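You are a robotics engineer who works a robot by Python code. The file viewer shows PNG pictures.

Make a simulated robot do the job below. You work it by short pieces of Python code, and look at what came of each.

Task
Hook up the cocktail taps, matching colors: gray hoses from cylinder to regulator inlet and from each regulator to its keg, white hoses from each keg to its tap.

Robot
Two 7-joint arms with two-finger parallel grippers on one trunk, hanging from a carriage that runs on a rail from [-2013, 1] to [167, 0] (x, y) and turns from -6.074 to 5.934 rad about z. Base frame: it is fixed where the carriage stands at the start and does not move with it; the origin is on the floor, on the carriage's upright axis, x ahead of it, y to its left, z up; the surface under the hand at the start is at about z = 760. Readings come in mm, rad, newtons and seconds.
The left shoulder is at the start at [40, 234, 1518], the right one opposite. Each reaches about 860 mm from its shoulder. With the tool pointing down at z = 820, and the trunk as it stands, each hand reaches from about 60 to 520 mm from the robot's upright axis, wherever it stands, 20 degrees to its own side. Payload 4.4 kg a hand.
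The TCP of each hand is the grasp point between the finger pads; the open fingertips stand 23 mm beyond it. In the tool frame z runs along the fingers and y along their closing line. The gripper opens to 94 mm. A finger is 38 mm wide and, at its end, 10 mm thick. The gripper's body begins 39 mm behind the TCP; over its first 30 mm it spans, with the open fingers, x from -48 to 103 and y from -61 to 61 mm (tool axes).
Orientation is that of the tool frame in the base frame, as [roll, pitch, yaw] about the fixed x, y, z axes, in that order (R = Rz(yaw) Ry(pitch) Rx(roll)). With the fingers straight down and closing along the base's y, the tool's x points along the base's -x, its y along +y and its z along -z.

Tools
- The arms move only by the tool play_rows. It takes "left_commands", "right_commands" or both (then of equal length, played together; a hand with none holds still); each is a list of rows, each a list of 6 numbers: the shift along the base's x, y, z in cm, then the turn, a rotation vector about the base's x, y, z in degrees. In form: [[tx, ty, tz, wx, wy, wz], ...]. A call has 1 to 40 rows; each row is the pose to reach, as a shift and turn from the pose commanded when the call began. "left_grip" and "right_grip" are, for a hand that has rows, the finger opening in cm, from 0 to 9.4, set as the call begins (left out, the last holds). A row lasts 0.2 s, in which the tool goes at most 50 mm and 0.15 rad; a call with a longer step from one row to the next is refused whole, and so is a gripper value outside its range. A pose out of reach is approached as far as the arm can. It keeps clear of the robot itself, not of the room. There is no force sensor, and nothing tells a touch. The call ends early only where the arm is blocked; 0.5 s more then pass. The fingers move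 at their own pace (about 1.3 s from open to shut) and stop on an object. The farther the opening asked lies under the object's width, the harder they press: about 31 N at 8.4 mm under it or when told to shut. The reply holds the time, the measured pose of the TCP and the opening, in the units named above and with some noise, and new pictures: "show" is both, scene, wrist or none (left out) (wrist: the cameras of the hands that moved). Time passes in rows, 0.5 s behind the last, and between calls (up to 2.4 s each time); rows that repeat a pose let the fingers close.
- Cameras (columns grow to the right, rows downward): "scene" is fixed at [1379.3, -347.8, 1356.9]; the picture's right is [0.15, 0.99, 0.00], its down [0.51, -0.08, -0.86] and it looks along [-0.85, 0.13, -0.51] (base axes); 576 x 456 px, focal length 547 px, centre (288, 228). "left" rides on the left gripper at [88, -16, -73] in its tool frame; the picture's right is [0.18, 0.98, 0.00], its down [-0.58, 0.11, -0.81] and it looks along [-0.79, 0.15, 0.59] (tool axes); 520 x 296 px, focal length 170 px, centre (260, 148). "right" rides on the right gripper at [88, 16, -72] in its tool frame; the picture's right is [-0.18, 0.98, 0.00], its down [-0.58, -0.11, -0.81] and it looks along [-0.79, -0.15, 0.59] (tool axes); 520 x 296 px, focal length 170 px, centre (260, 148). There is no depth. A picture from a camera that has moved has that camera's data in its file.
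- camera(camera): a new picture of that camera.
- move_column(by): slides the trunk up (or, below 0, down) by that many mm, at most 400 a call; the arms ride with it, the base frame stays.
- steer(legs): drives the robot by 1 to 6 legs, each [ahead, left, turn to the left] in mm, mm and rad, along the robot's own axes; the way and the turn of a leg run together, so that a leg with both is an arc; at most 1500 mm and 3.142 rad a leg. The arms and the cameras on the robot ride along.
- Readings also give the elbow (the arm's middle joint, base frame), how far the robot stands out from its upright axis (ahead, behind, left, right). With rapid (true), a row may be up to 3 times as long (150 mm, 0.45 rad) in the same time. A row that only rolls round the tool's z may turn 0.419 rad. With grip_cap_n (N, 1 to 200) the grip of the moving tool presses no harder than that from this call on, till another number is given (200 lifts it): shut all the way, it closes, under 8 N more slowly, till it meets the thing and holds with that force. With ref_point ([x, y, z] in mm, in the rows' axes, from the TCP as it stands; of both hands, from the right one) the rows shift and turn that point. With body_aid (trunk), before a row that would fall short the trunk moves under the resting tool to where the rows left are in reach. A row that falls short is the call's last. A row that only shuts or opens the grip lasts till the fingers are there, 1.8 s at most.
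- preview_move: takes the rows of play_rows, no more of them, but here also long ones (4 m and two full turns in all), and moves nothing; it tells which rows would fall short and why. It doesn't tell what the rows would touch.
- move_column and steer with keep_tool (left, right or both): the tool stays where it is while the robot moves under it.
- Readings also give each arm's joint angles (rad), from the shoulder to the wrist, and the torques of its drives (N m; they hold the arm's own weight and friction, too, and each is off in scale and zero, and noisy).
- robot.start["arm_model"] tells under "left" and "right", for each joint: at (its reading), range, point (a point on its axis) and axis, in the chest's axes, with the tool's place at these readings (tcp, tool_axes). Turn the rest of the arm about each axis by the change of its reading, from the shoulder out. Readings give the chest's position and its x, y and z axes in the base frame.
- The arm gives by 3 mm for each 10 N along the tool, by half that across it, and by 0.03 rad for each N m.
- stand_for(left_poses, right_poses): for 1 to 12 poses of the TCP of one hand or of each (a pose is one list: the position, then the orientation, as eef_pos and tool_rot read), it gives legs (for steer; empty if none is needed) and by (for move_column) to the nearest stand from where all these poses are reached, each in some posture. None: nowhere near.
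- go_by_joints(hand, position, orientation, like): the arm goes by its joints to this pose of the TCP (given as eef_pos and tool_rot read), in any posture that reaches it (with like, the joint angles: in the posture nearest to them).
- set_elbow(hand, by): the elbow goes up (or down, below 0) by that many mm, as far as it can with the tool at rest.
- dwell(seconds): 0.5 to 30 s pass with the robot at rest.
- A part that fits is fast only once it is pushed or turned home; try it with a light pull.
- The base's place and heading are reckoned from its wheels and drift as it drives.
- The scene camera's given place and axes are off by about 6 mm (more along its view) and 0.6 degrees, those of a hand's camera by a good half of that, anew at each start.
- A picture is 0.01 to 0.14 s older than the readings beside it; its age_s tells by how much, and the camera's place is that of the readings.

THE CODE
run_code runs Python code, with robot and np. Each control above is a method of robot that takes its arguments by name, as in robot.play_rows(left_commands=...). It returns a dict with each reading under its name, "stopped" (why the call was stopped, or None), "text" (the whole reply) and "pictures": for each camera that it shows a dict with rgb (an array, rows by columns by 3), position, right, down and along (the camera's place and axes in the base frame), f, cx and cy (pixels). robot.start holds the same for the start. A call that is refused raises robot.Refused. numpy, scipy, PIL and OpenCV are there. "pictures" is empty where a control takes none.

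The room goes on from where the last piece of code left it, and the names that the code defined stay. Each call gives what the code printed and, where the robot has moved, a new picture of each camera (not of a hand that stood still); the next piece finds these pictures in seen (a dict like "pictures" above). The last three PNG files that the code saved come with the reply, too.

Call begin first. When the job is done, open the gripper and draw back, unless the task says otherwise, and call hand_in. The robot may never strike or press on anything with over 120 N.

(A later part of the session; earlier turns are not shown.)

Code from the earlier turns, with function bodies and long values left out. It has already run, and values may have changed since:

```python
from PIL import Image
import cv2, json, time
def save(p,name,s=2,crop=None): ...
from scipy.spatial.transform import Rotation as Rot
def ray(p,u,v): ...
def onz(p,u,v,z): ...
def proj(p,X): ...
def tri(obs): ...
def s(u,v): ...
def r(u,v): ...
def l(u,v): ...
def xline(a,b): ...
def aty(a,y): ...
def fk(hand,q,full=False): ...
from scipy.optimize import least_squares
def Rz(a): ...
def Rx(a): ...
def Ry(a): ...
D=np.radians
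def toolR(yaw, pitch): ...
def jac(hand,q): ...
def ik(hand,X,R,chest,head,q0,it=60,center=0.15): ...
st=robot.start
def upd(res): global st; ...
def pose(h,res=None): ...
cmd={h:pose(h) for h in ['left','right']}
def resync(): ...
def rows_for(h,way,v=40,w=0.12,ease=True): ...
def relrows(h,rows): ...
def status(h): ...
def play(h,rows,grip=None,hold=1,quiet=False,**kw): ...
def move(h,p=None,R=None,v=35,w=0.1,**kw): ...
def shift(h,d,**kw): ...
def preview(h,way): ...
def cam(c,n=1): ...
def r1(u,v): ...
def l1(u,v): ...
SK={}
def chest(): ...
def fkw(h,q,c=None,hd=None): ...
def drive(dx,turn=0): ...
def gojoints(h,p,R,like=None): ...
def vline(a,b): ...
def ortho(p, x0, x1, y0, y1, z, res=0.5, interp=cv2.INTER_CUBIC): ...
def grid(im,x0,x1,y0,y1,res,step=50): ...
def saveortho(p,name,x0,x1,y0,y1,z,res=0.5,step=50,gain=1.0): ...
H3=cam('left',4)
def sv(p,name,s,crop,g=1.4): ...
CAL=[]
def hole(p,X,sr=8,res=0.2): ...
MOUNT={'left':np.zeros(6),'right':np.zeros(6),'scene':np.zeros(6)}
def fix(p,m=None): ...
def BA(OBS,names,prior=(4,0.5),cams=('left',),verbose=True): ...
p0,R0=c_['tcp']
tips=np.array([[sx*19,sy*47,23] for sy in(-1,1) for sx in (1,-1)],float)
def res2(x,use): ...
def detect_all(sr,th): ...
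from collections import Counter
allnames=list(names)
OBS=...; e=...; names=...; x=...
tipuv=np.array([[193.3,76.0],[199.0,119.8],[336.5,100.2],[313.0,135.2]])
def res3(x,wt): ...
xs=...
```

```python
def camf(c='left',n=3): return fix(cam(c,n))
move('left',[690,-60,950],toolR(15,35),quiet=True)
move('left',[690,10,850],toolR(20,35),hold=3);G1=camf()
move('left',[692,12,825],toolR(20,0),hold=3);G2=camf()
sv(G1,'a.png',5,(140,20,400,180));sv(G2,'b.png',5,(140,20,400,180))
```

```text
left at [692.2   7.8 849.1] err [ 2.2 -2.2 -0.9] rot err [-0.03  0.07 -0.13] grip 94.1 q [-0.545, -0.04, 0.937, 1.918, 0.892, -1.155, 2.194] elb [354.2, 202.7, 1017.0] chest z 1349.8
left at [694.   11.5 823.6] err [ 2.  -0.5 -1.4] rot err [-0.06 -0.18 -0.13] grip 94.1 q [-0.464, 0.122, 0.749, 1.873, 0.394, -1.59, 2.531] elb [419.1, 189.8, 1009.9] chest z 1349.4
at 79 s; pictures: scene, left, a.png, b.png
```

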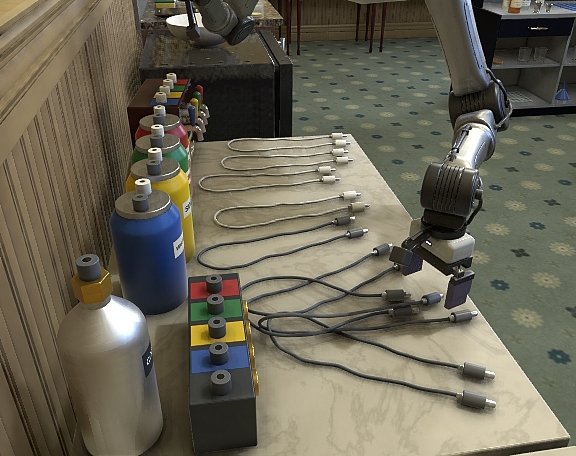

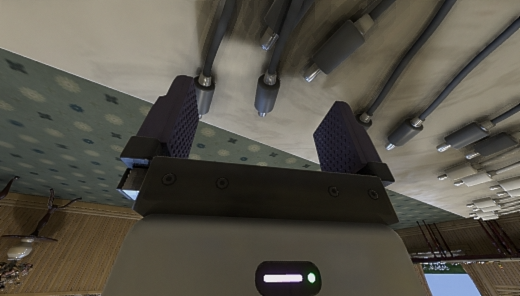

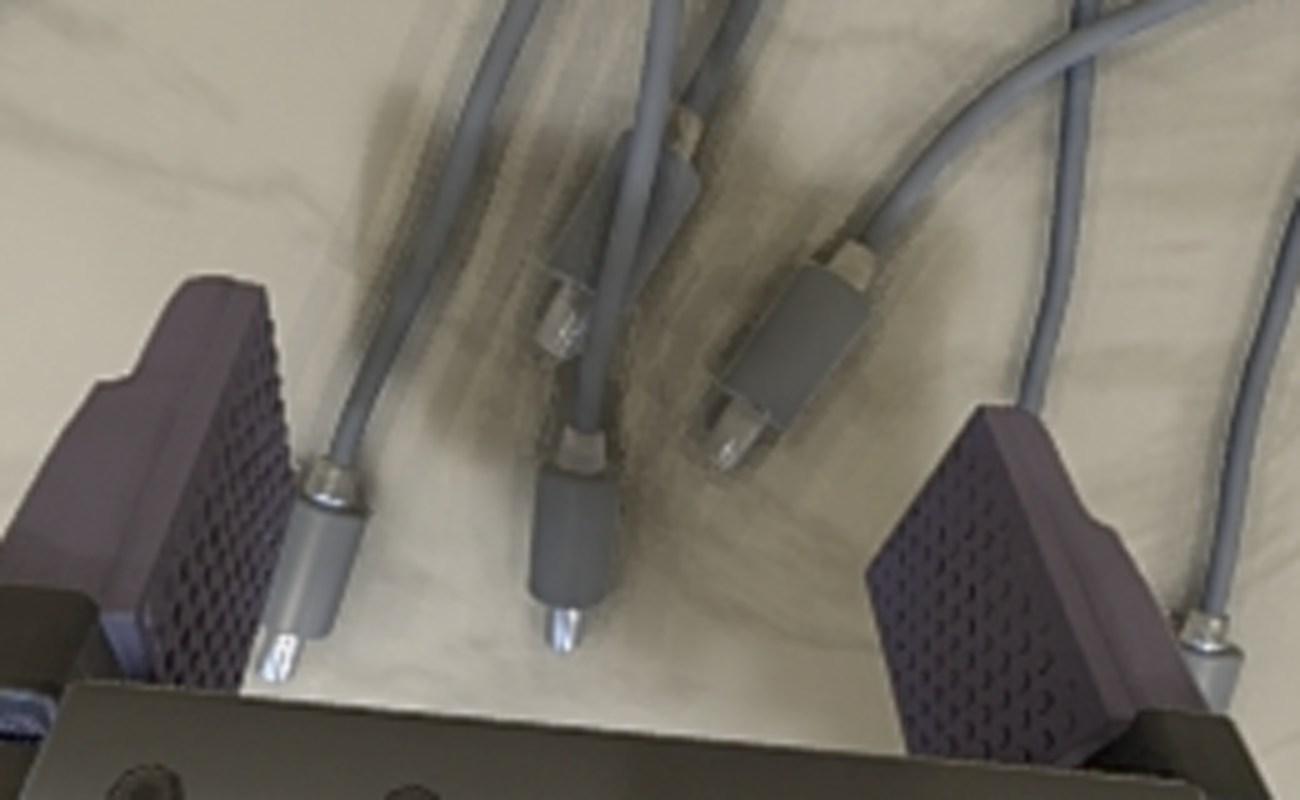

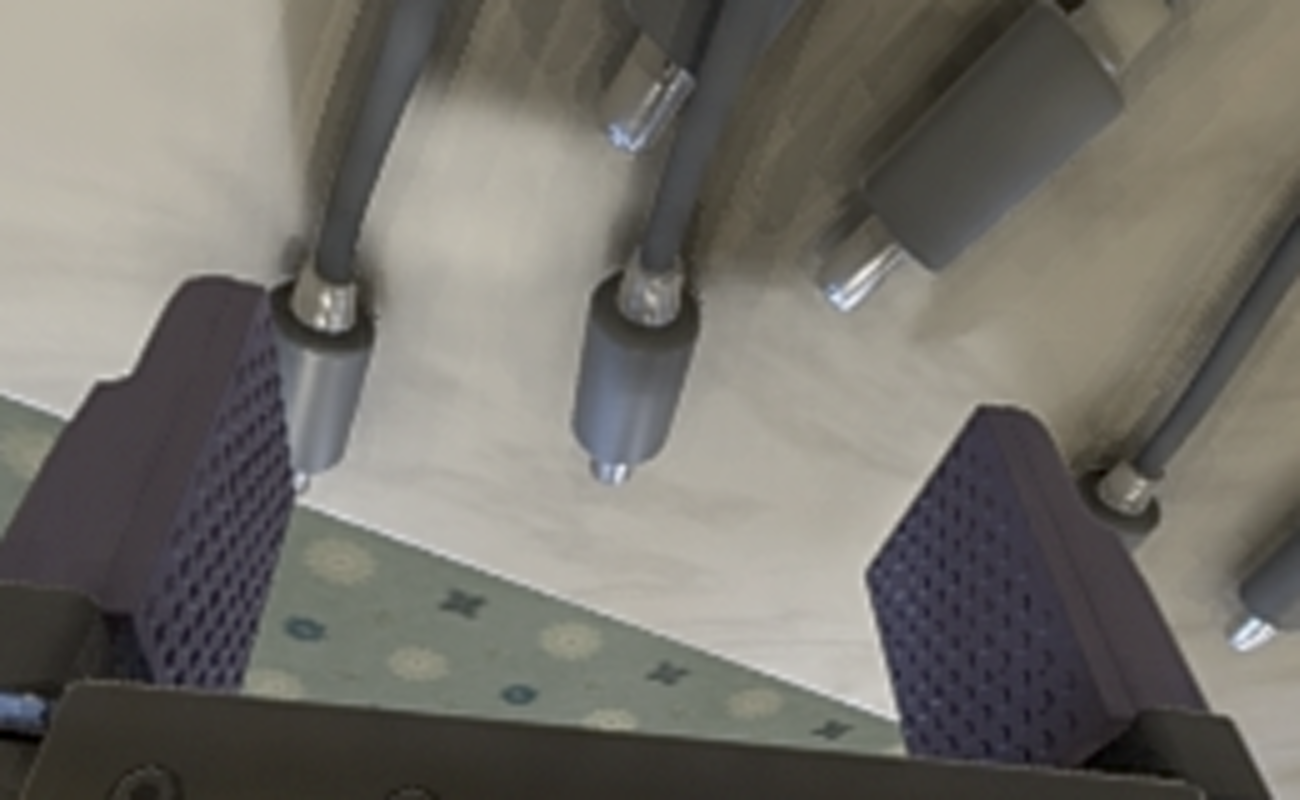

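```python
from scipy.optimize import minimize
DIM=dict(r=9.0,hl=15.0,rn=4.0,ln=13.0,rf=4.5,lf=8.0)
def axis(yaw,tilt): # yaw 0: nipple to +y ; tilt>0: nipple down
    return Rz(D(yaw))@np.array([0,np.cos(D(tilt)),-np.sin(D(tilt))])
def cylpts(o,c,a,r,s0,s1,rims=(1,1),step=2.0):
    d=o-c;sd=d@a;dp=d-sd*a;rho=np.linalg.norm(dp);e1=dp/rho;e2=np.cross(a,e1);ph=np.arccos(min(r/rho,1))
    Pp=[];Tt=[]
    ss=np.linspace(s0+0.7,s1-0.7,max(3,int((s1-s0)/step)))
    for sg in(1,-1):
        Pp.append(c+ss[:,None]*a+r*(np.cos(ph)*e1+sg*np.sin(ph)*e2));Tt.append(np.tile(a,(len(ss),1)))
    for s_,face,on in((s0,sd<s0,rims[0]),(s1,sd>s1,rims[1])):
        if not on: continue
        n=max(5,int(np.pi*r/step))
        an=np.linspace(-np.pi,np.pi,2*n,endpoint=False) if face else np.linspace(-ph,ph,n)
        Pp.append(c+s_*a+r*(np.cos(an)[:,None]*e1+np.sin(an)[:,None]*e2));Tt.append(-np.sin(an)[:,None]*e1+np.cos(an)[:,None]*e2)
    return np.vstack(Pp),np.vstack(Tt)
def hitcyl(o,X,c,a,r,s0,s1):
    d=o-X;d=d/np.linalg.norm(d,axis=1)[:,None]
    t=np.arange(0.8,70,1.0)[None,:,None];Q=X[:,None,:]+t*d[:,None,:]-c
    s_=Q@a;rr=np.linalg.norm(Q-s_[...,None]*a,axis=2)
    return ((s_>s0+.2)&(s_<s1-.2)&(rr<r-.3)).any(1)
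def hitfingers(p,X):
    if 'hand' not in p: return np.zeros(len(X),bool)
    (pp,RR),w=p['hand'];o=(p['position']-pp)@RR;Y=(X-pp)@RR;d=o-Y;d/=np.linalg.norm(d,axis=1)[:,None]
    Q=Y[:,None,:]+np.arange(1.5,160,1.0)[None,:,None]*d[:,None,:];ay=np.abs(Q[...,1])
    f=(np.abs(Q[...,0])<19.5)&(Q[...,2]<23.5)&(Q[...,2]>-40)&(ay>w/2-0.3)&(ay<w/2+np.where(Q[...,2]>3,11,17))
    b=(np.abs(Q[...,0])<30)&(Q[...,2]<-39)&(Q[...,2]>-100)&(ay<50)
    return (f|b).any(1)
def plugpts(p,c,a,dim=None,vis=None):
    m=dim or DIM;o=p['position'];hl=m['hl']
    parts=[(m['r'],-hl,hl,(1,1)),(m['rn'],hl,hl+m['ln'],(0,1)),(m['rf'],-hl-m['lf'],-hl,(0,0))]
    return parts,[cylpts(o,c,a,*pt[:3],pt[3]) for pt in parts]
def plugedges(p,c,a,dim=None):
    parts,pts=plugpts(p,c,a,dim);X=np.vstack([q[0] for q in pts]);T=np.vstack([q[1] for q in pts]);o=p['position']
    occ=hitfingers(p,X)
    for r_,s0,s1,_ in parts+[(3,-50,-20,0)]: occ|=hitcyl(o,X,c,a,r_,s0,s1)
    return X[~occ],T[~occ]
def grads(p,sig=0.6):
    key=('g',sig)
    if key not in p:
        g=(p['rgb'].astype(np.float32)/255)**0.7*255
        g=cv2.resize(g,None,fx=3,fy=3,interpolation=cv2.INTER_CUBIC);g=cv2.GaussianBlur(g,(0,0),sig*3)
        p[key]=np.concatenate([cv2.Sobel(g,cv2.CV_32F,1,0)*3/8,cv2.Sobel(g,cv2.CV_32F,0,1)*3/8],2)
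    return p[key]
def samp(G,uv):
    u=np.clip(uv[:,0]*3-0.5,0,G.shape[1]-1.01);v=np.clip(uv[:,1]*3-0.5,0,G.shape[0]-1.01);i=v.astype(int);j=u.astype(int);a=(v-i)[:,None];b=(u-j)[:,None]
    return G[i,j]*(1-a)*(1-b)+G[i+1,j]*a*(1-b)+G[i,j+1]*(1-a)*b+G[i+1,j+1]*a*b
def escore(p,X,T,sig):
    if len(X)==0: return 0
    uv=proj(p,X);t=proj(p,X+0.1*T)-uv;t/=np.linalg.norm(t,axis=1)[:,None]+1e-9
    g=samp(grads(p,sig),uv);gn=g[:,:3]*-t[:,1:2]+g[:,3:]*t[:,0:1]
    return np.sqrt(np.sqrt((gn**2).mean(1))+1).sum()
def frame(a):
    e=np.cross(a,[1,0,0.01]);e/=np.linalg.norm(e);return np.array([np.cross(e,a),e,a]).T
def fitplug(ps,f,x0,sd,dim=None,tries=6,sigs=(1.2,0.5),prior=0.0,spread=1.0):
    # f(x)->(c,a)
    x0=np.array(x0,float);sd=np.array(sd,float);rng=np.random.default_rng(0);best=None
    def run(x,sig):
        c,a=f(x);E=[plugedges(p,c,a,dim) for p in ps]
        def cost(u):
            c2,a2=f(x+u*sd);v=np.cross(a,a2);R=Rot.from_rotvec(v).as_matrix()
            return -sum(escore(p,(X-c)@R.T+c2,T@R.T,sig) for p,(X,T) in zip(ps,E))+prior*(((x+u*sd-x0)/sd)**2).sum()
        n=len(x);so=minimize(cost,np.zeros(n),method='Nelder-Mead',options=dict(initial_simplex=np.vstack([np.zeros(n),np.eye(n)*0.5]),xatol=0.01,fatol=0.01))
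        return x+so.x*sd,so.fun/sum(len(e_[0]) for e_ in E)
    for k in range(tries):
        x=x0+(rng.normal(size=len(x0))*sd*spread if k else 0)
        for sig in sigs: x,v=run(x,sig)
        if best is None or v<best[1]: best=(x,v)
    return best
def overlay(p,X,s=8,half=None,extra=None,g=1.3):
    uv=proj(p,X);m=uv.mean(0);h=half or int(max(np.abs(uv-m).max()+8,20))
    x0,y0=int(m[0]-h),int(m[1]-h);s=480/(2*h)
    M=np.array([[s,0,-x0*s+s/2-0.5],[0,s,-y0*s+s/2-0.5]])
    im=cv2.warpAffine(np.clip(255*(p['rgb']/255.)**(1/g),0,255).astype(np.uint8),M,(480,480),flags=cv2.INTER_CUBIC)
    for pts,col in [(uv,(255,0,0))]+([(proj(p,extra),(0,255,0))] if extra is not None else []):
        for u,v in pts: cv2.circle(im,(int(round((u-x0)*s-0.5)),int(round((v-y0)*s-0.5))),1,col,-1)
    return im
def showplug(ps,c,a,name='a.png',dim=None):
    Image.fromarray(np.hstack([overlay(p,plugedges(p,c,a,dim)[0]) for p in ps])).save(name)
def camf(c='left',n=3,hand='left'):
    p=cam(c,n);p['hand']=(pose(hand),st[hand+'_grip_width']);return fix(p)
free=lambda x:(x[:3],axis(x[3],x[4]))
H3f=fix(H3);t0=time.time()
xx,v=fitplug([G1,G2,H3f],free,[665.5,-38,769,-4,0],[2,2,2,4,4]);print(xx,v,time.time()-t0);showplug([G1,G2,H3f],*free(xx))
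xx,v=fitplug([G1,G2,H3f],free,[689,20,771,20,8],[2,2,2,4,4]);print(xx,v);showplug([G1,G2,H3f],*free(xx),name='b.png')
```

```text
[663.18 -38.19 769.23  -5.85   1.06] -2.938380975299751 1.4727840423583984
[687.47  17.7  773.35  23.02  13.62] -3.8812698984328393
at 79 s; pictures: a.png, b.png
```

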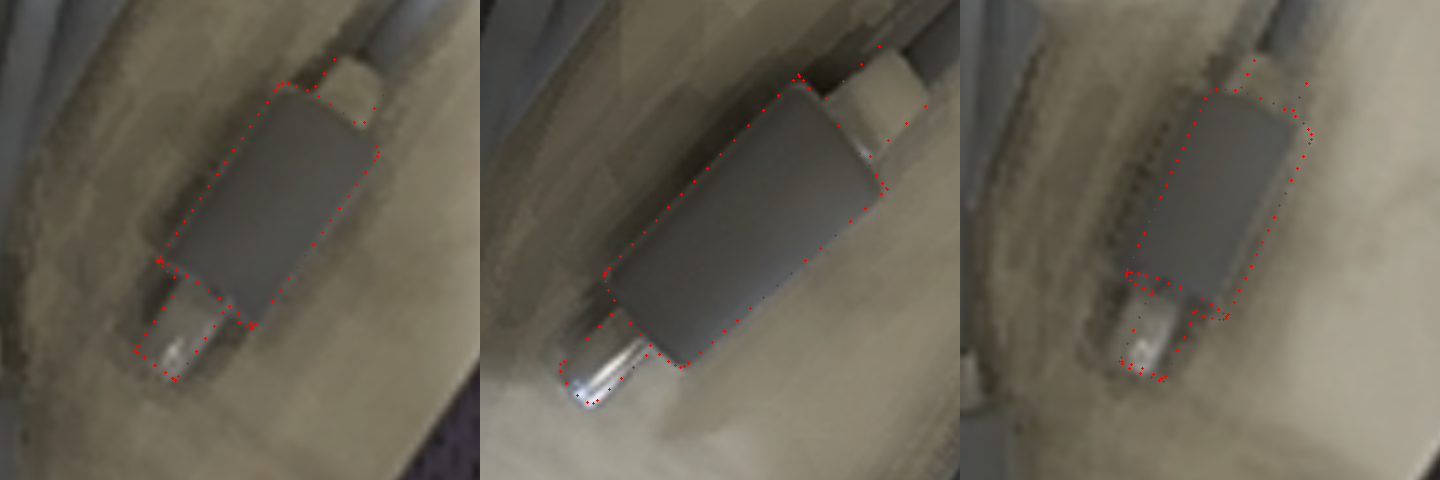

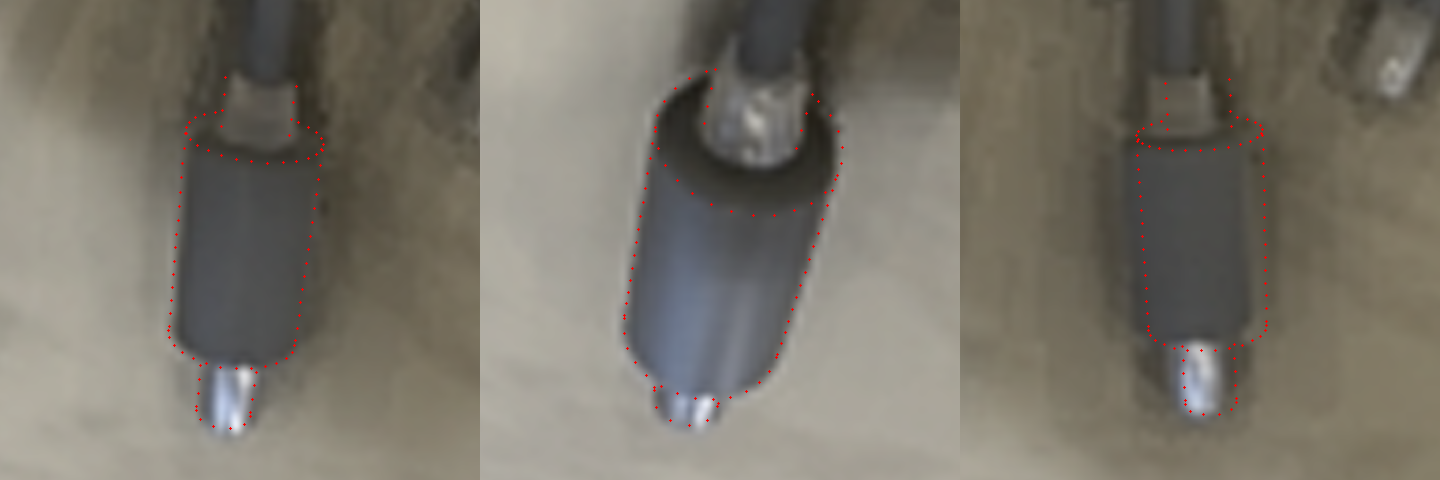

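```python
def servo(h,p,R=None,tol=0.5,it=3,v=20,grip=None,quiet=False):
    p=np.array(p,float);R=cmd[h][1] if R is None else R
    pm,Rm=pose(h);off=cmd[h][0]-pm
    if np.linalg.norm(off)>6: off=0*off
    move(h,p+off,R,v=v,hold=2,quiet=True,grip=grip)
    for i in range(it):
        e=p-pose(h)[0]
        if np.abs(e).max()<tol: break
        if np.abs(e).max()>8: print('BIG ERR',e);break
        move(h,cmd[h][0]+e,None,hold=2,quiet=True)
    if not quiet: print('servo',h,'at',pose(h)[0],'miss',pose(h)[0]-p,'rot',np.degrees(Rot.from_matrix(pose(h)[1]@R.T).as_rotvec()),'grip',st[h+'_grip_width'],'q',st[h+'_joint angles'])
c4,a4=free(xx)
g=c4-8*axis(xx[3],0);g[2]=785
servo('left',g+[0,0,22],toolR(xx[3],0),grip=32)
G3=camf()
x2,v=fitplug([G3],free,xx,[2,2,0.7,3,3],prior=2,tries=3);print(x2,v);showplug([G3],*free(x2));sv(G3,'b.png',5,(140,20,400,180))
```

```text
servo left at [690.6   9.7 808.5] miss [ 0.   -0.63  1.5 ] rot [-0.02 -0.11 -0.12] grip 31.9 q [-0.442, 0.098, 0.749, 1.829, 0.363, -1.553, 2.557]
[687.22  17.39 772.88  23.74  12.66] -5.278721126543849
at 82 s; pictures: scene, left, a.png, b.png
```

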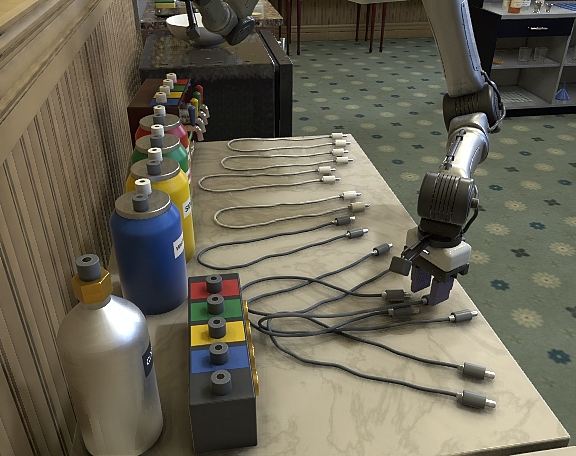

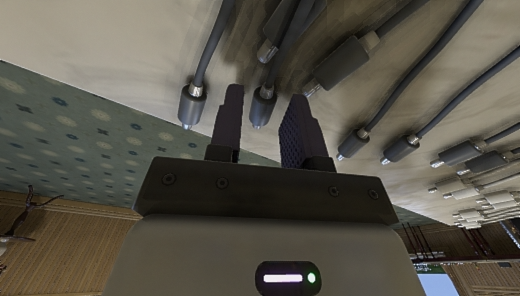

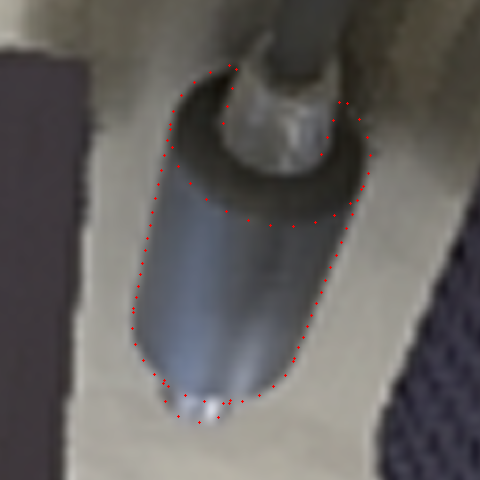

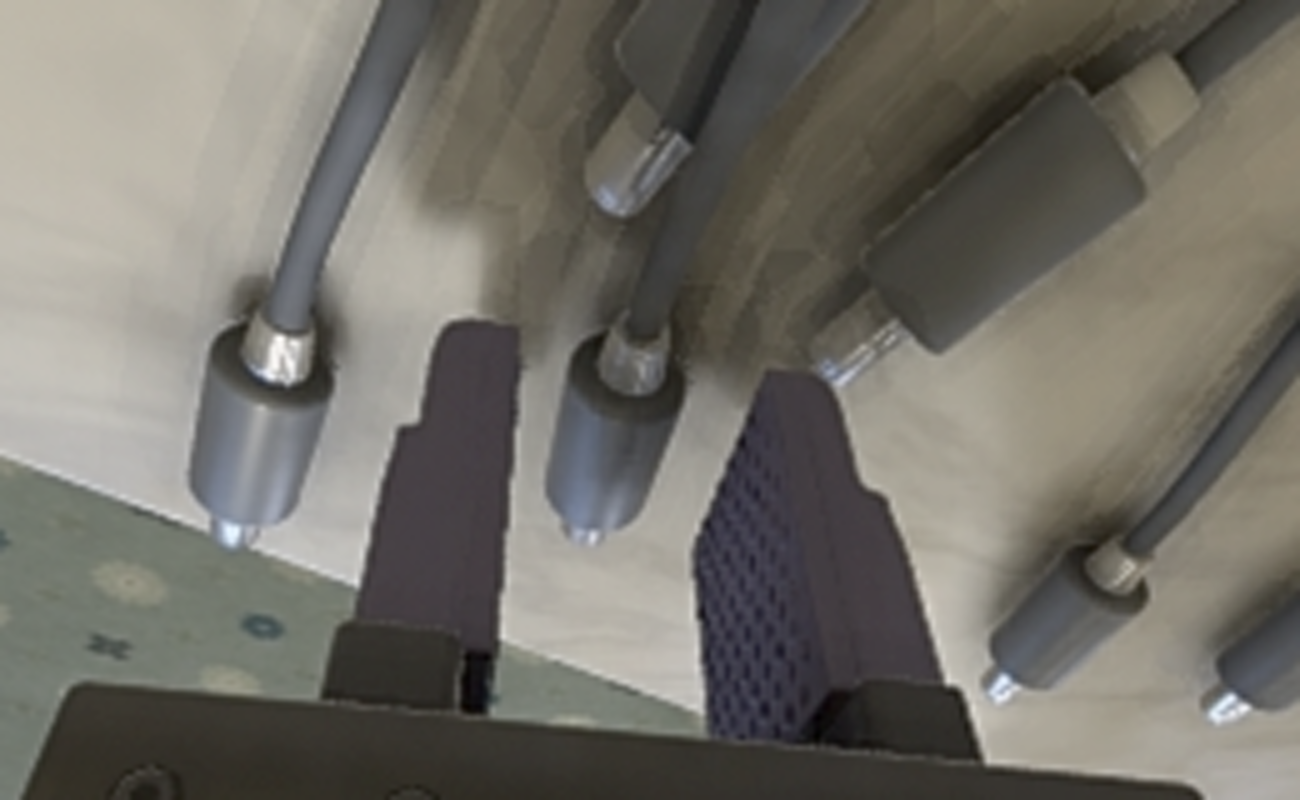

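```python
shift('left',[0,0,-12],v=6,hold=2)
shift('left',[0,0,786-pose('left')[0][2]],v=4,hold=2)
G4=camf()
play('left',[cmd['left']],grip=0,hold=5)
G5=camf();print(st['left_joint torques'])
sv(G4,'a.png',7,(200,60,340,180));sv(G5,'b.png',7,(200,60,340,180))
```

```text
left at [691.1   9.9 795.8] err [ 1.91  0.17 -0.6 ] rot err [-0.02 -0.11 -0.12] grip 31.9 q [-0.435, 0.093, 0.744, 1.796, 0.354, -1.524, 2.548] elb [413.7, 177.8, 1002.3] chest z 1349.4
left at [690.7   9.6 786.3] err [ 1.51 -0.13 -0.3 ] rot err [-0.02 -0.11 -0.12] grip 31.9 q [-0.428, 0.093, 0.74, 1.763, 0.349, -1.497, 2.539] elb [412.2, 175.8, 1000.6] chest z 1349.4
left at [690.7   9.6 786.3] err [ 1.51 -0.13 -0.3 ] rot err [-0.02 -0.11 -0.12] grip 17.4 q [-0.428, 0.093, 0.74, 1.763, 0.349, -1.497, 2.539] elb [412.2, 175.8, 1000.6] chest z 1349.4
[-1.03, 7.55, 3.83, 6.84, -0.15, -0.26, 0.25]
at 86 s; pictures: scene, left, a.png, b.png
```

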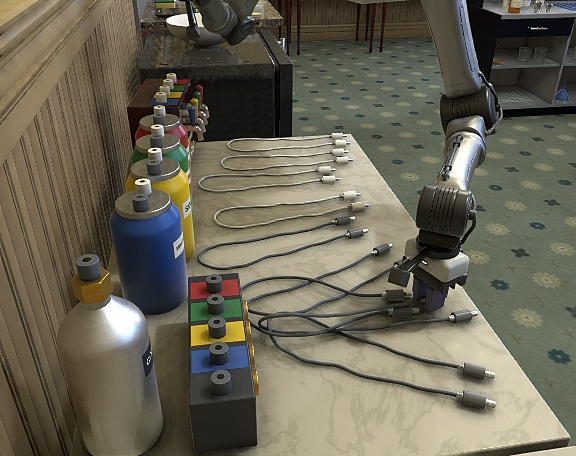

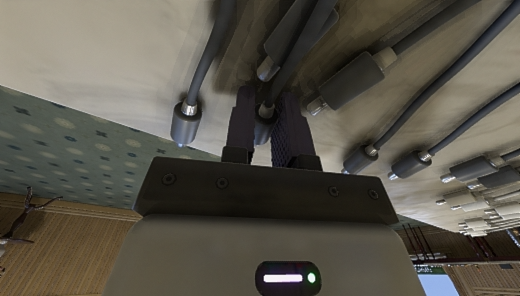

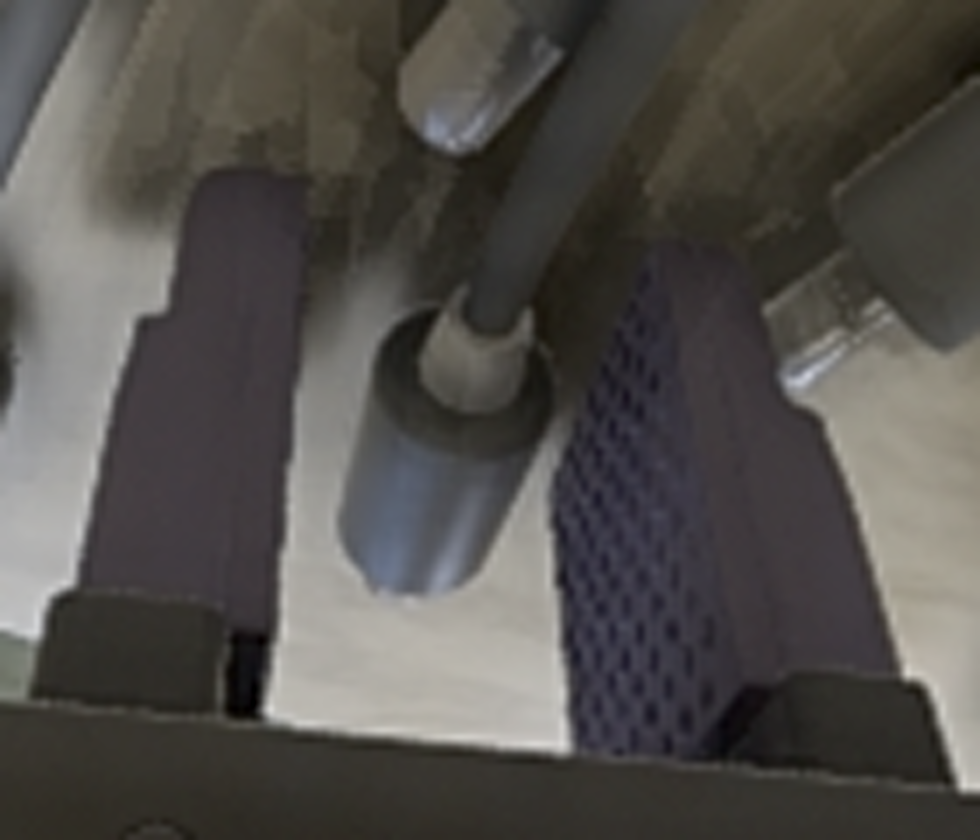

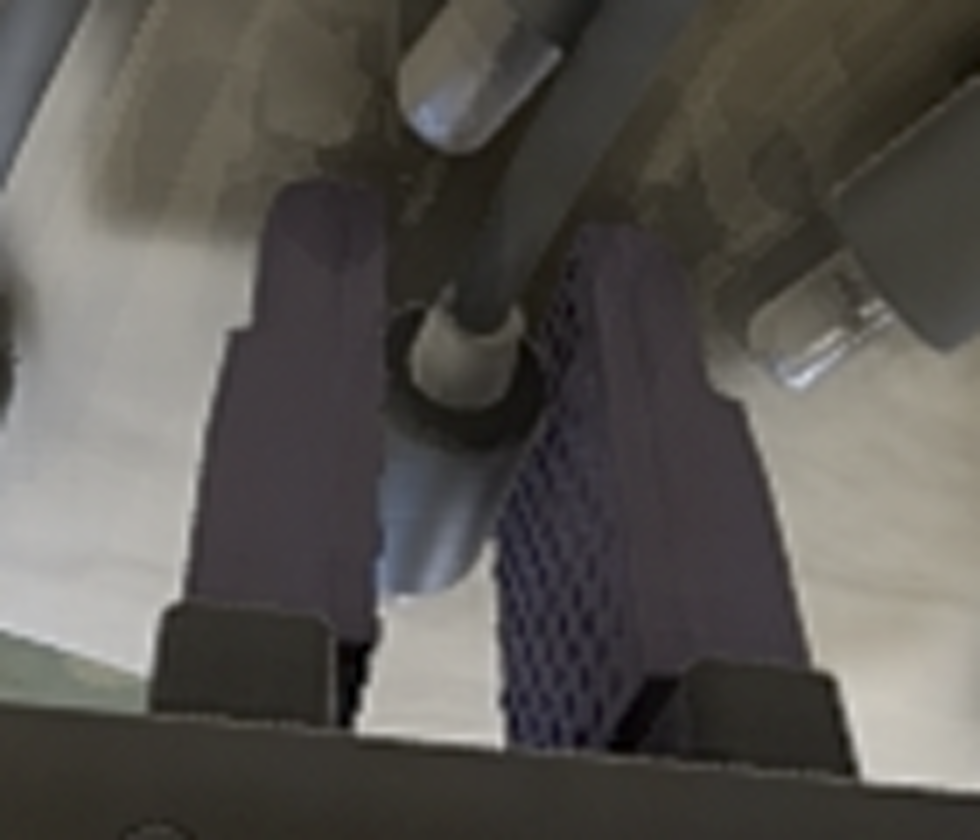

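```python
DIM['r']=8.8
def inhand(x,pr):
    p_,R_=pr;a=np.array([-np.cos(D(x[3])),0,np.sin(D(x[3]))])
    if len(x)>4: a=Rz(D(x[4]))@a
    return p_+R_@np.array(x[:3]),R_@a
x4,v=fitplug([G3,G4],free,x2,[2,2,2,3,3],prior=0.5,tries=3);print(x4,v)
pr=G5['tcp'];print('tool frame',pr[1].T@(x4[:3]-pr[0]))
IH,v=fitplug([G5],lambda x:inhand(x,pr),list(pr[1].T@(x4[:3]-pr[0]))+[x4[4]],[1,1,1,2],prior=1,tries=3);print(IH,v);showplug([G5],*inhand(IH,pr))
shift('left',[5,-15,60],v=10,quiet=True)
move('left',[725,-140,1020],toolR(10,35),v=15)
sv(cam('scene',3),'b.png',3,(170,60,520,440),1.2)
```

```text
[687.31  18.41 772.88  24.12  12.99] -4.299279060387916
tool frame [-9.45 -0.28 13.41]
[-9.66 -1.28 13.02 11.76] -3.568301821602257
left at [ 728.  -139.9 1019. ] err [ 3.   0.1 -1. ] rot err [ 0.35  0.28 -0.02] grip 17.3 q [-0.204, 0.208, 0.848, 2.192, 0.756, -1.702, 2.546] elb [479.0, 113.6, 989.1] chest z 1349.1
at 92 s; pictures: scene, left, a.png, b.png
```

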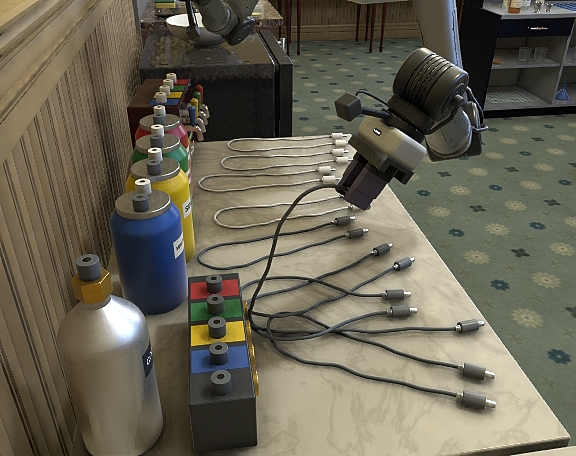

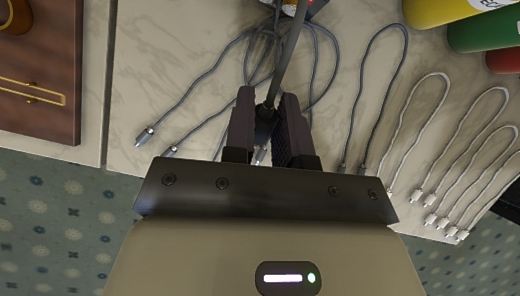

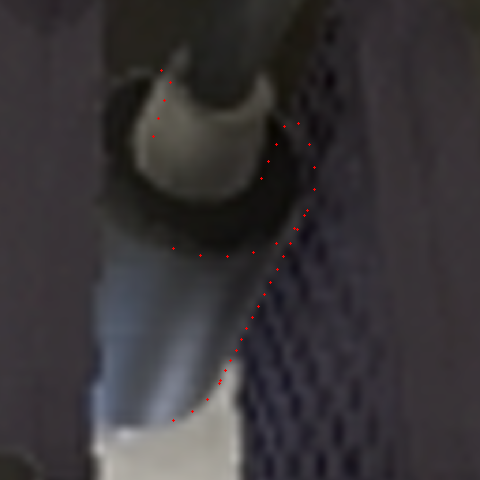

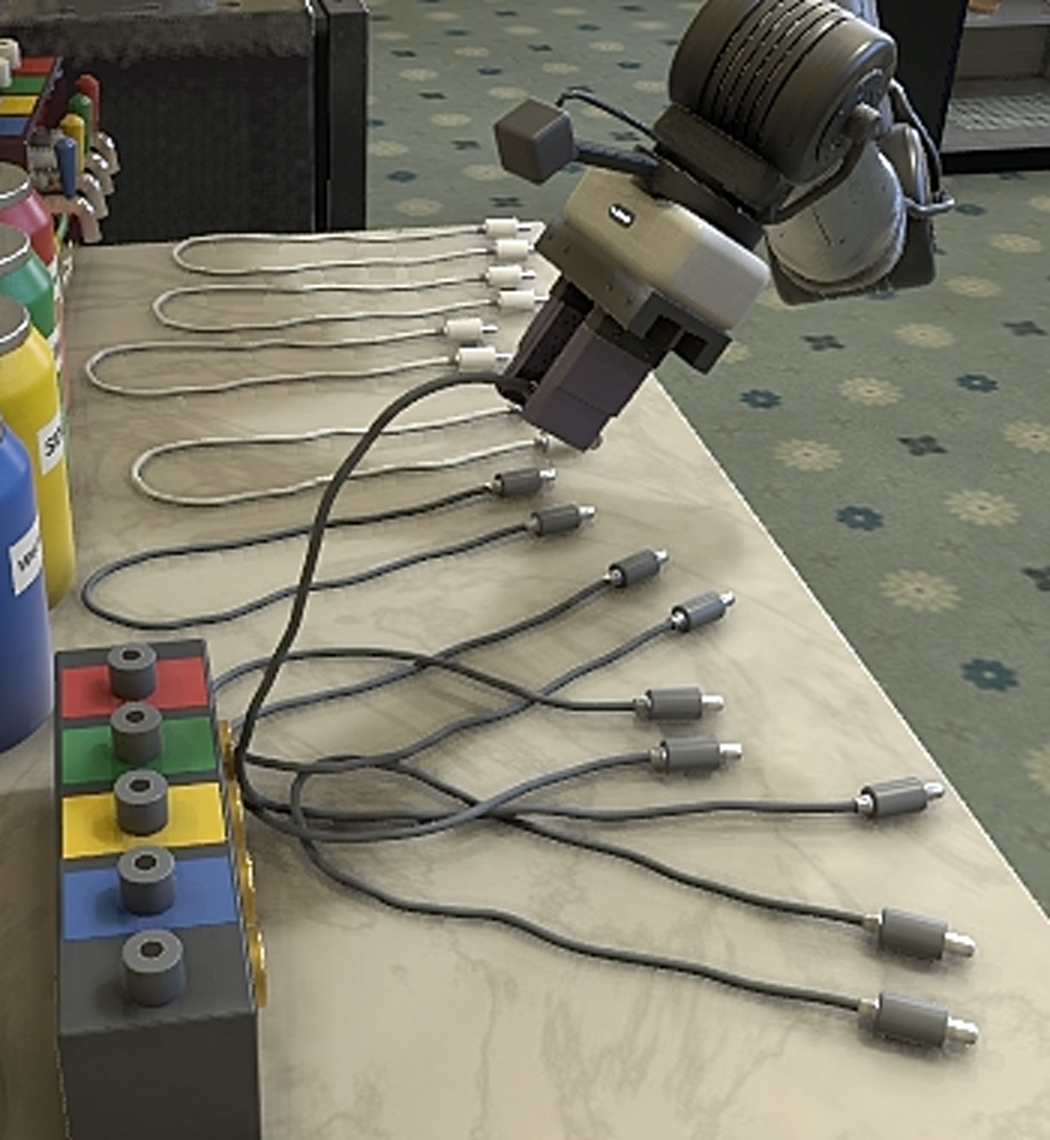

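```python
move('left',[740,-200,1080],toolR(10,48),v=10)
a1=cam('scene',2)
upd(robot.move_column(by=100));resync();status('left')
a2=cam('scene',2)
sv(a1,'a.png',3,(170,100,520,440),1.2);sv(a2,'b.png',3,(170,100,520,440),1.2)
```

```text
left at [ 743.3 -201.3 1079.9] err [ 3.3 -1.3 -0.1] rot err [ 0.14 -0.19  0.02] grip 17.3 q [-0.037, 0.225, 0.834, 2.194, 0.806, -1.651, 2.583] elb [502.1, 54.0, 988.8] chest z 1349.1
left at [ 743.1 -200.8 1178.7] err [0. 0. 0.] rot err [0. 0. 0.] grip 17.3 q [-0.042, 0.23, 0.831, 2.196, 0.81, -1.646, 2.59] elb [502.3, 58.8, 1088.5] chest z 1447.5
at 96 s; pictures: scene, right, left, a.png, b.png
```

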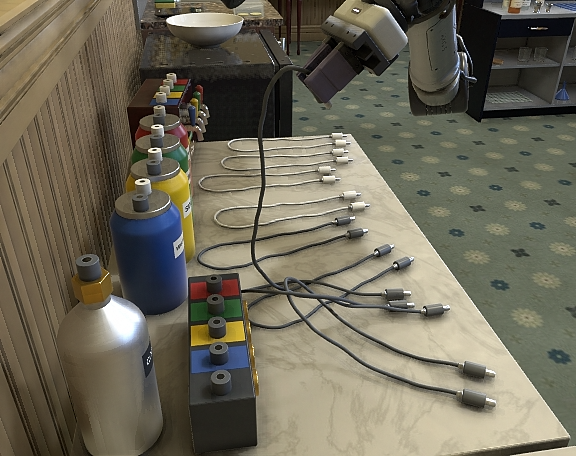

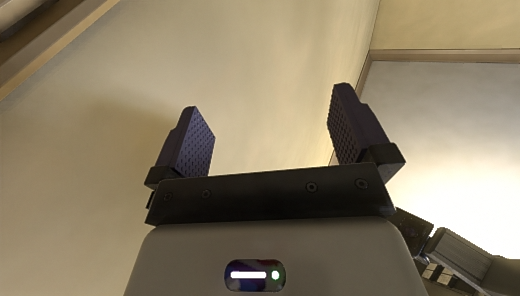

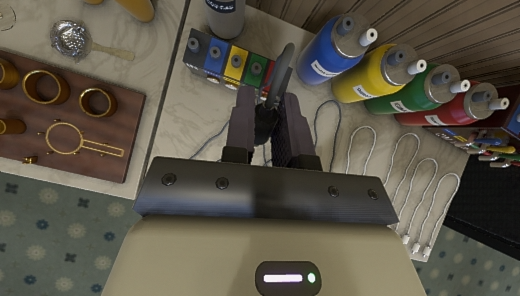

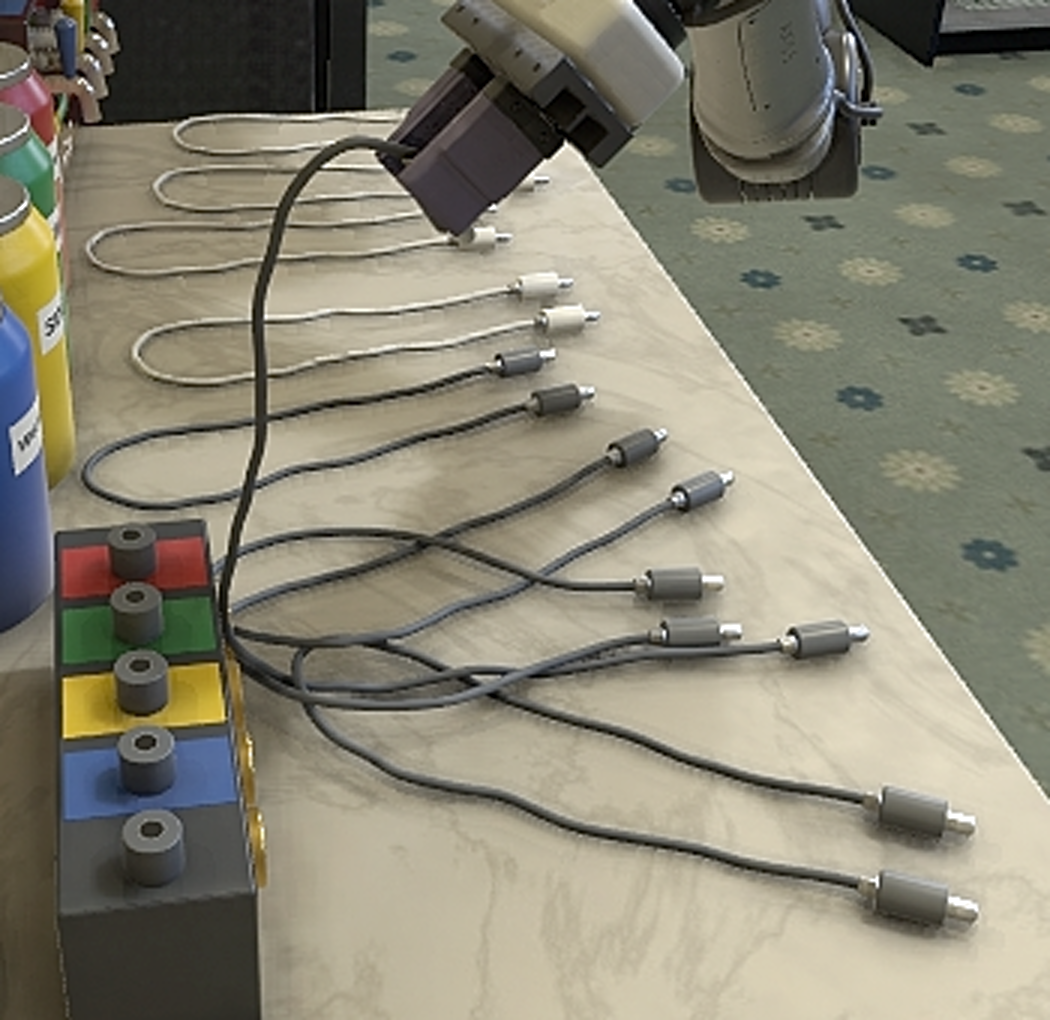

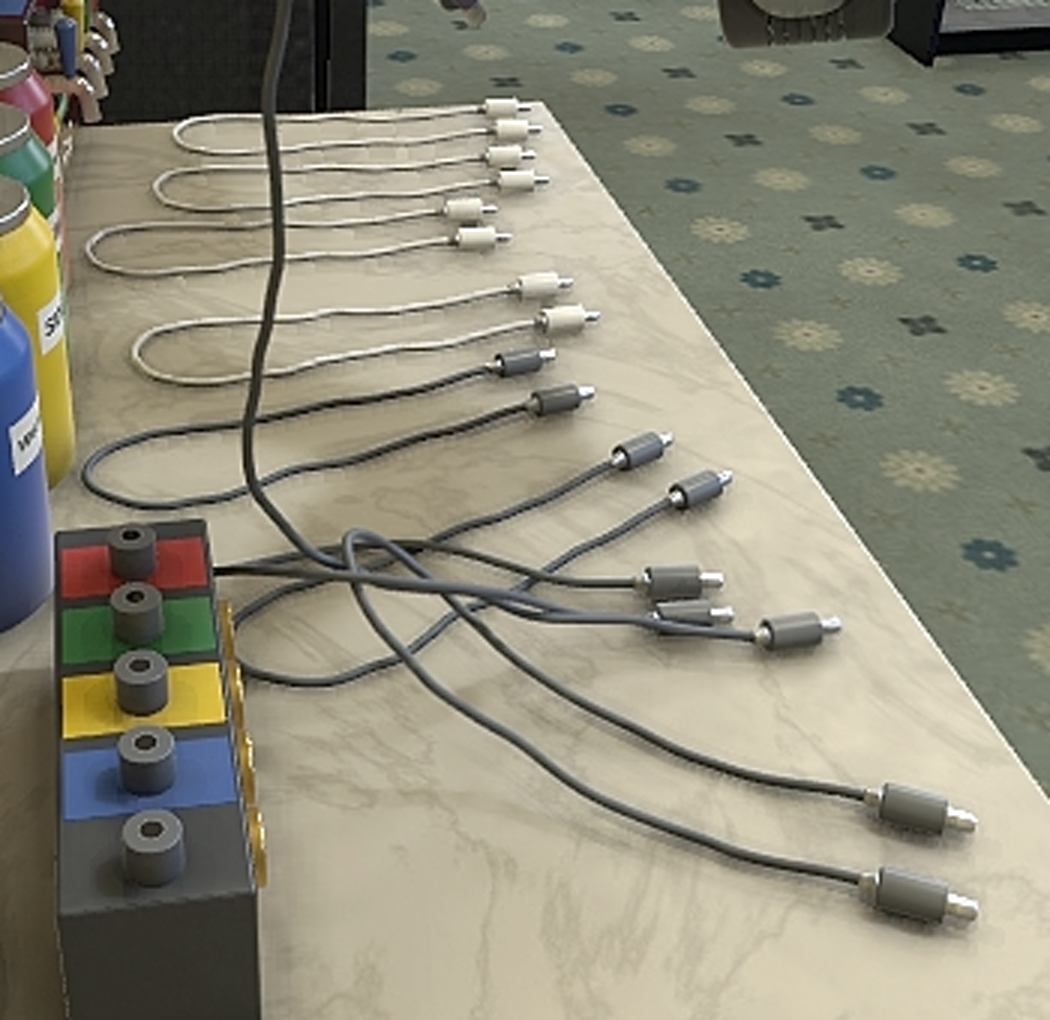

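```python
move('left',[750,-290,1200],toolR(10,48),v=8)
a1=cam('scene',2)
upd(robot.move_column(by=90));resync();status('left')
a2=cam('scene',2)
sv(a1,'a.png',3,(150,100,520,440),1.2);sv(a2,'b.png',3,(150,100,520,440),1.2)
```

```text
left at [ 750.4 -291.1 1197.9] err [ 0.4 -1.1 -2.1] rot err [-0.14  0.35  0.06] grip 17.3 q [0.161, 0.26, 0.639, 2.073, 0.656, -1.639, 2.674] elb [536.8, -12.9, 1099.8] chest z 1447.6
left at [ 750.6 -291.4 1287.9] err [0. 0. 0.] rot err [0. 0. 0.] grip 17.3 q [0.154, 0.265, 0.632, 2.072, 0.66, -1.628, 2.683] elb [532.9, -7.2, 1190.2] chest z 1539.2
at 102 s; pictures: scene, right, left, a.png, b.png
```

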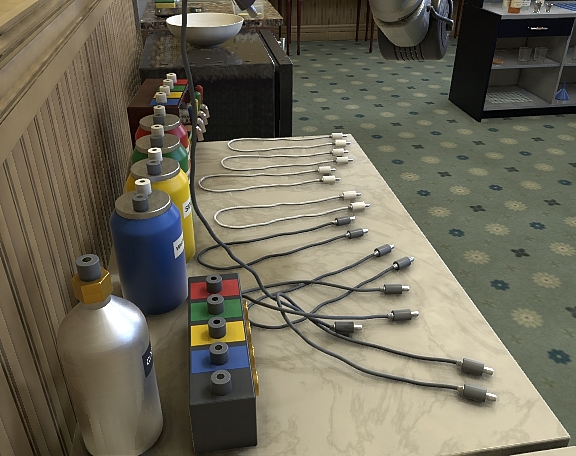

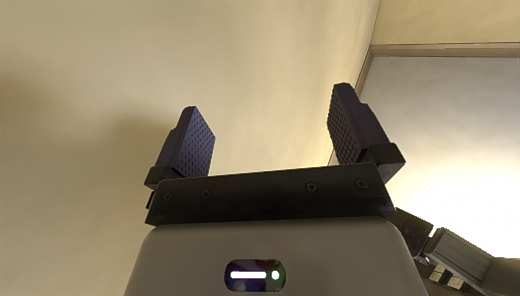

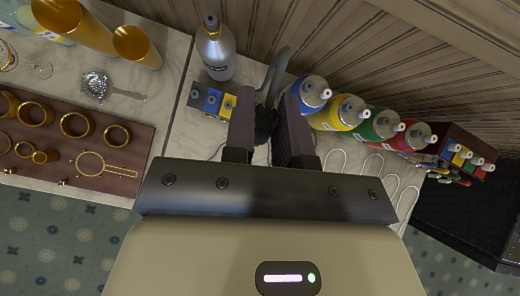

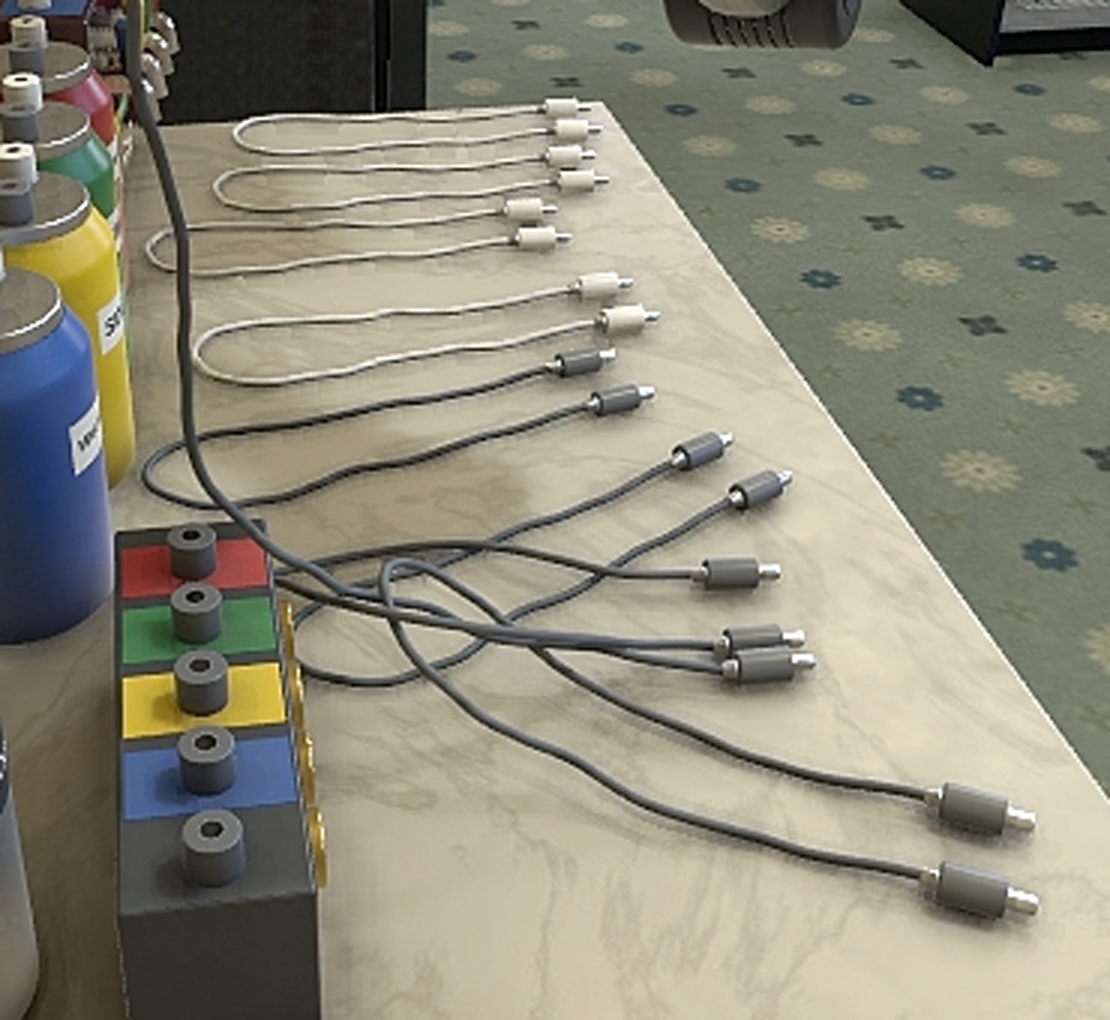

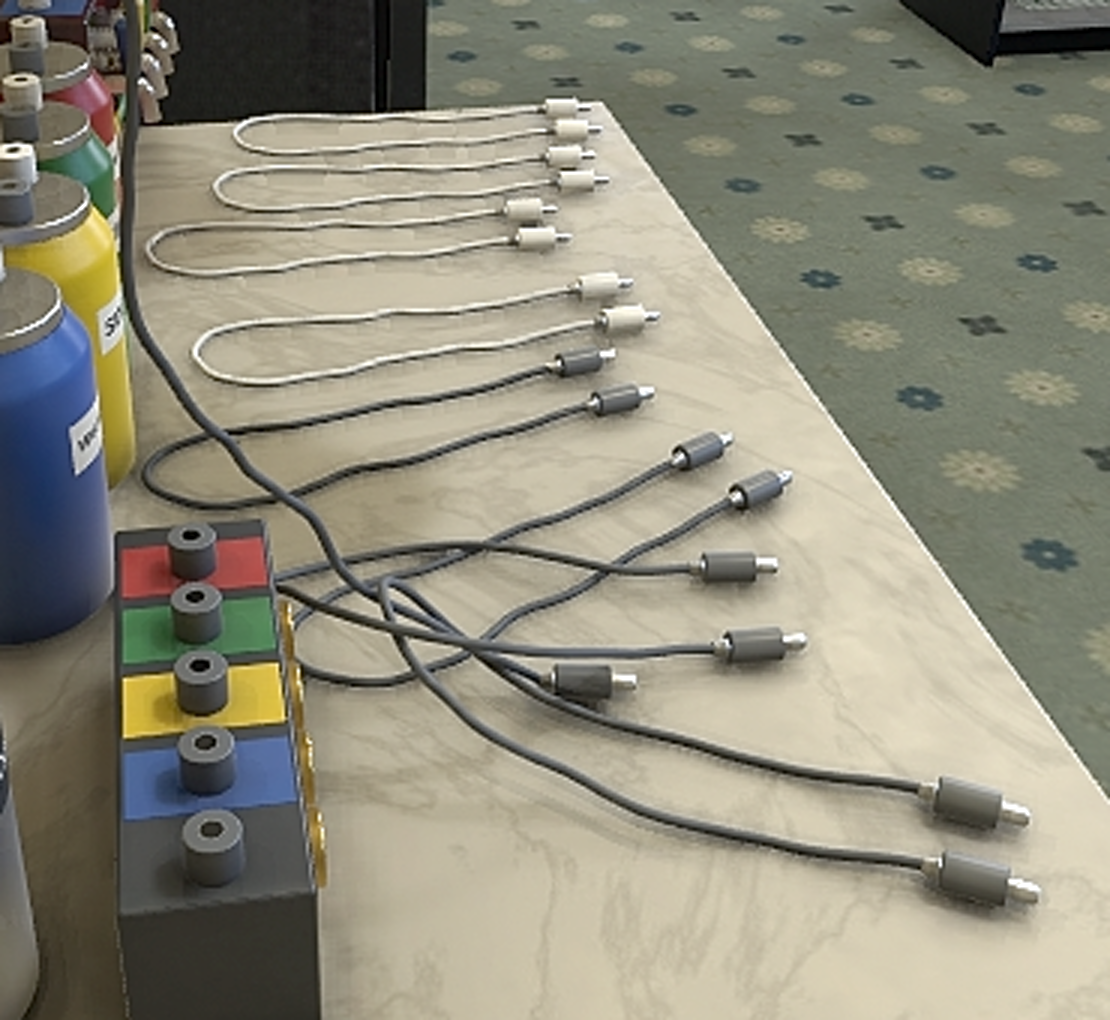

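```python
upd(robot.move_column(by=80));resync();status('left')
a1=cam('scene',2)
move('left',[750,-260,1410],toolR(10,52),v=6)
a2=cam('scene',2)
sv(a1,'a.png',3,(150,100,520,440),1.2);sv(a2,'b.png',3,(150,100,520,440),1.2)
```

```text
left at [ 748.8 -289.6 1367.8] err [0. 0. 0.] rot err [0. 0. 0.] grip 17.3 q [0.155, 0.269, 0.634, 2.075, 0.661, -1.634, 2.684] elb [534.3, -9.6, 1267.9] chest z 1616.4
left at [ 750.8 -261.1 1410.4] err [ 0.8 -1.1  0.4] rot err [ 0.28 -0.08 -0.11] grip 17.3 q [0.161, 0.297, 0.723, 2.169, 0.75, -1.705, 2.704] elb [547.3, -8.0, 1275.5] chest z 1616.5
at 106 s; pictures: scene, right, left, a.png, b.png
```

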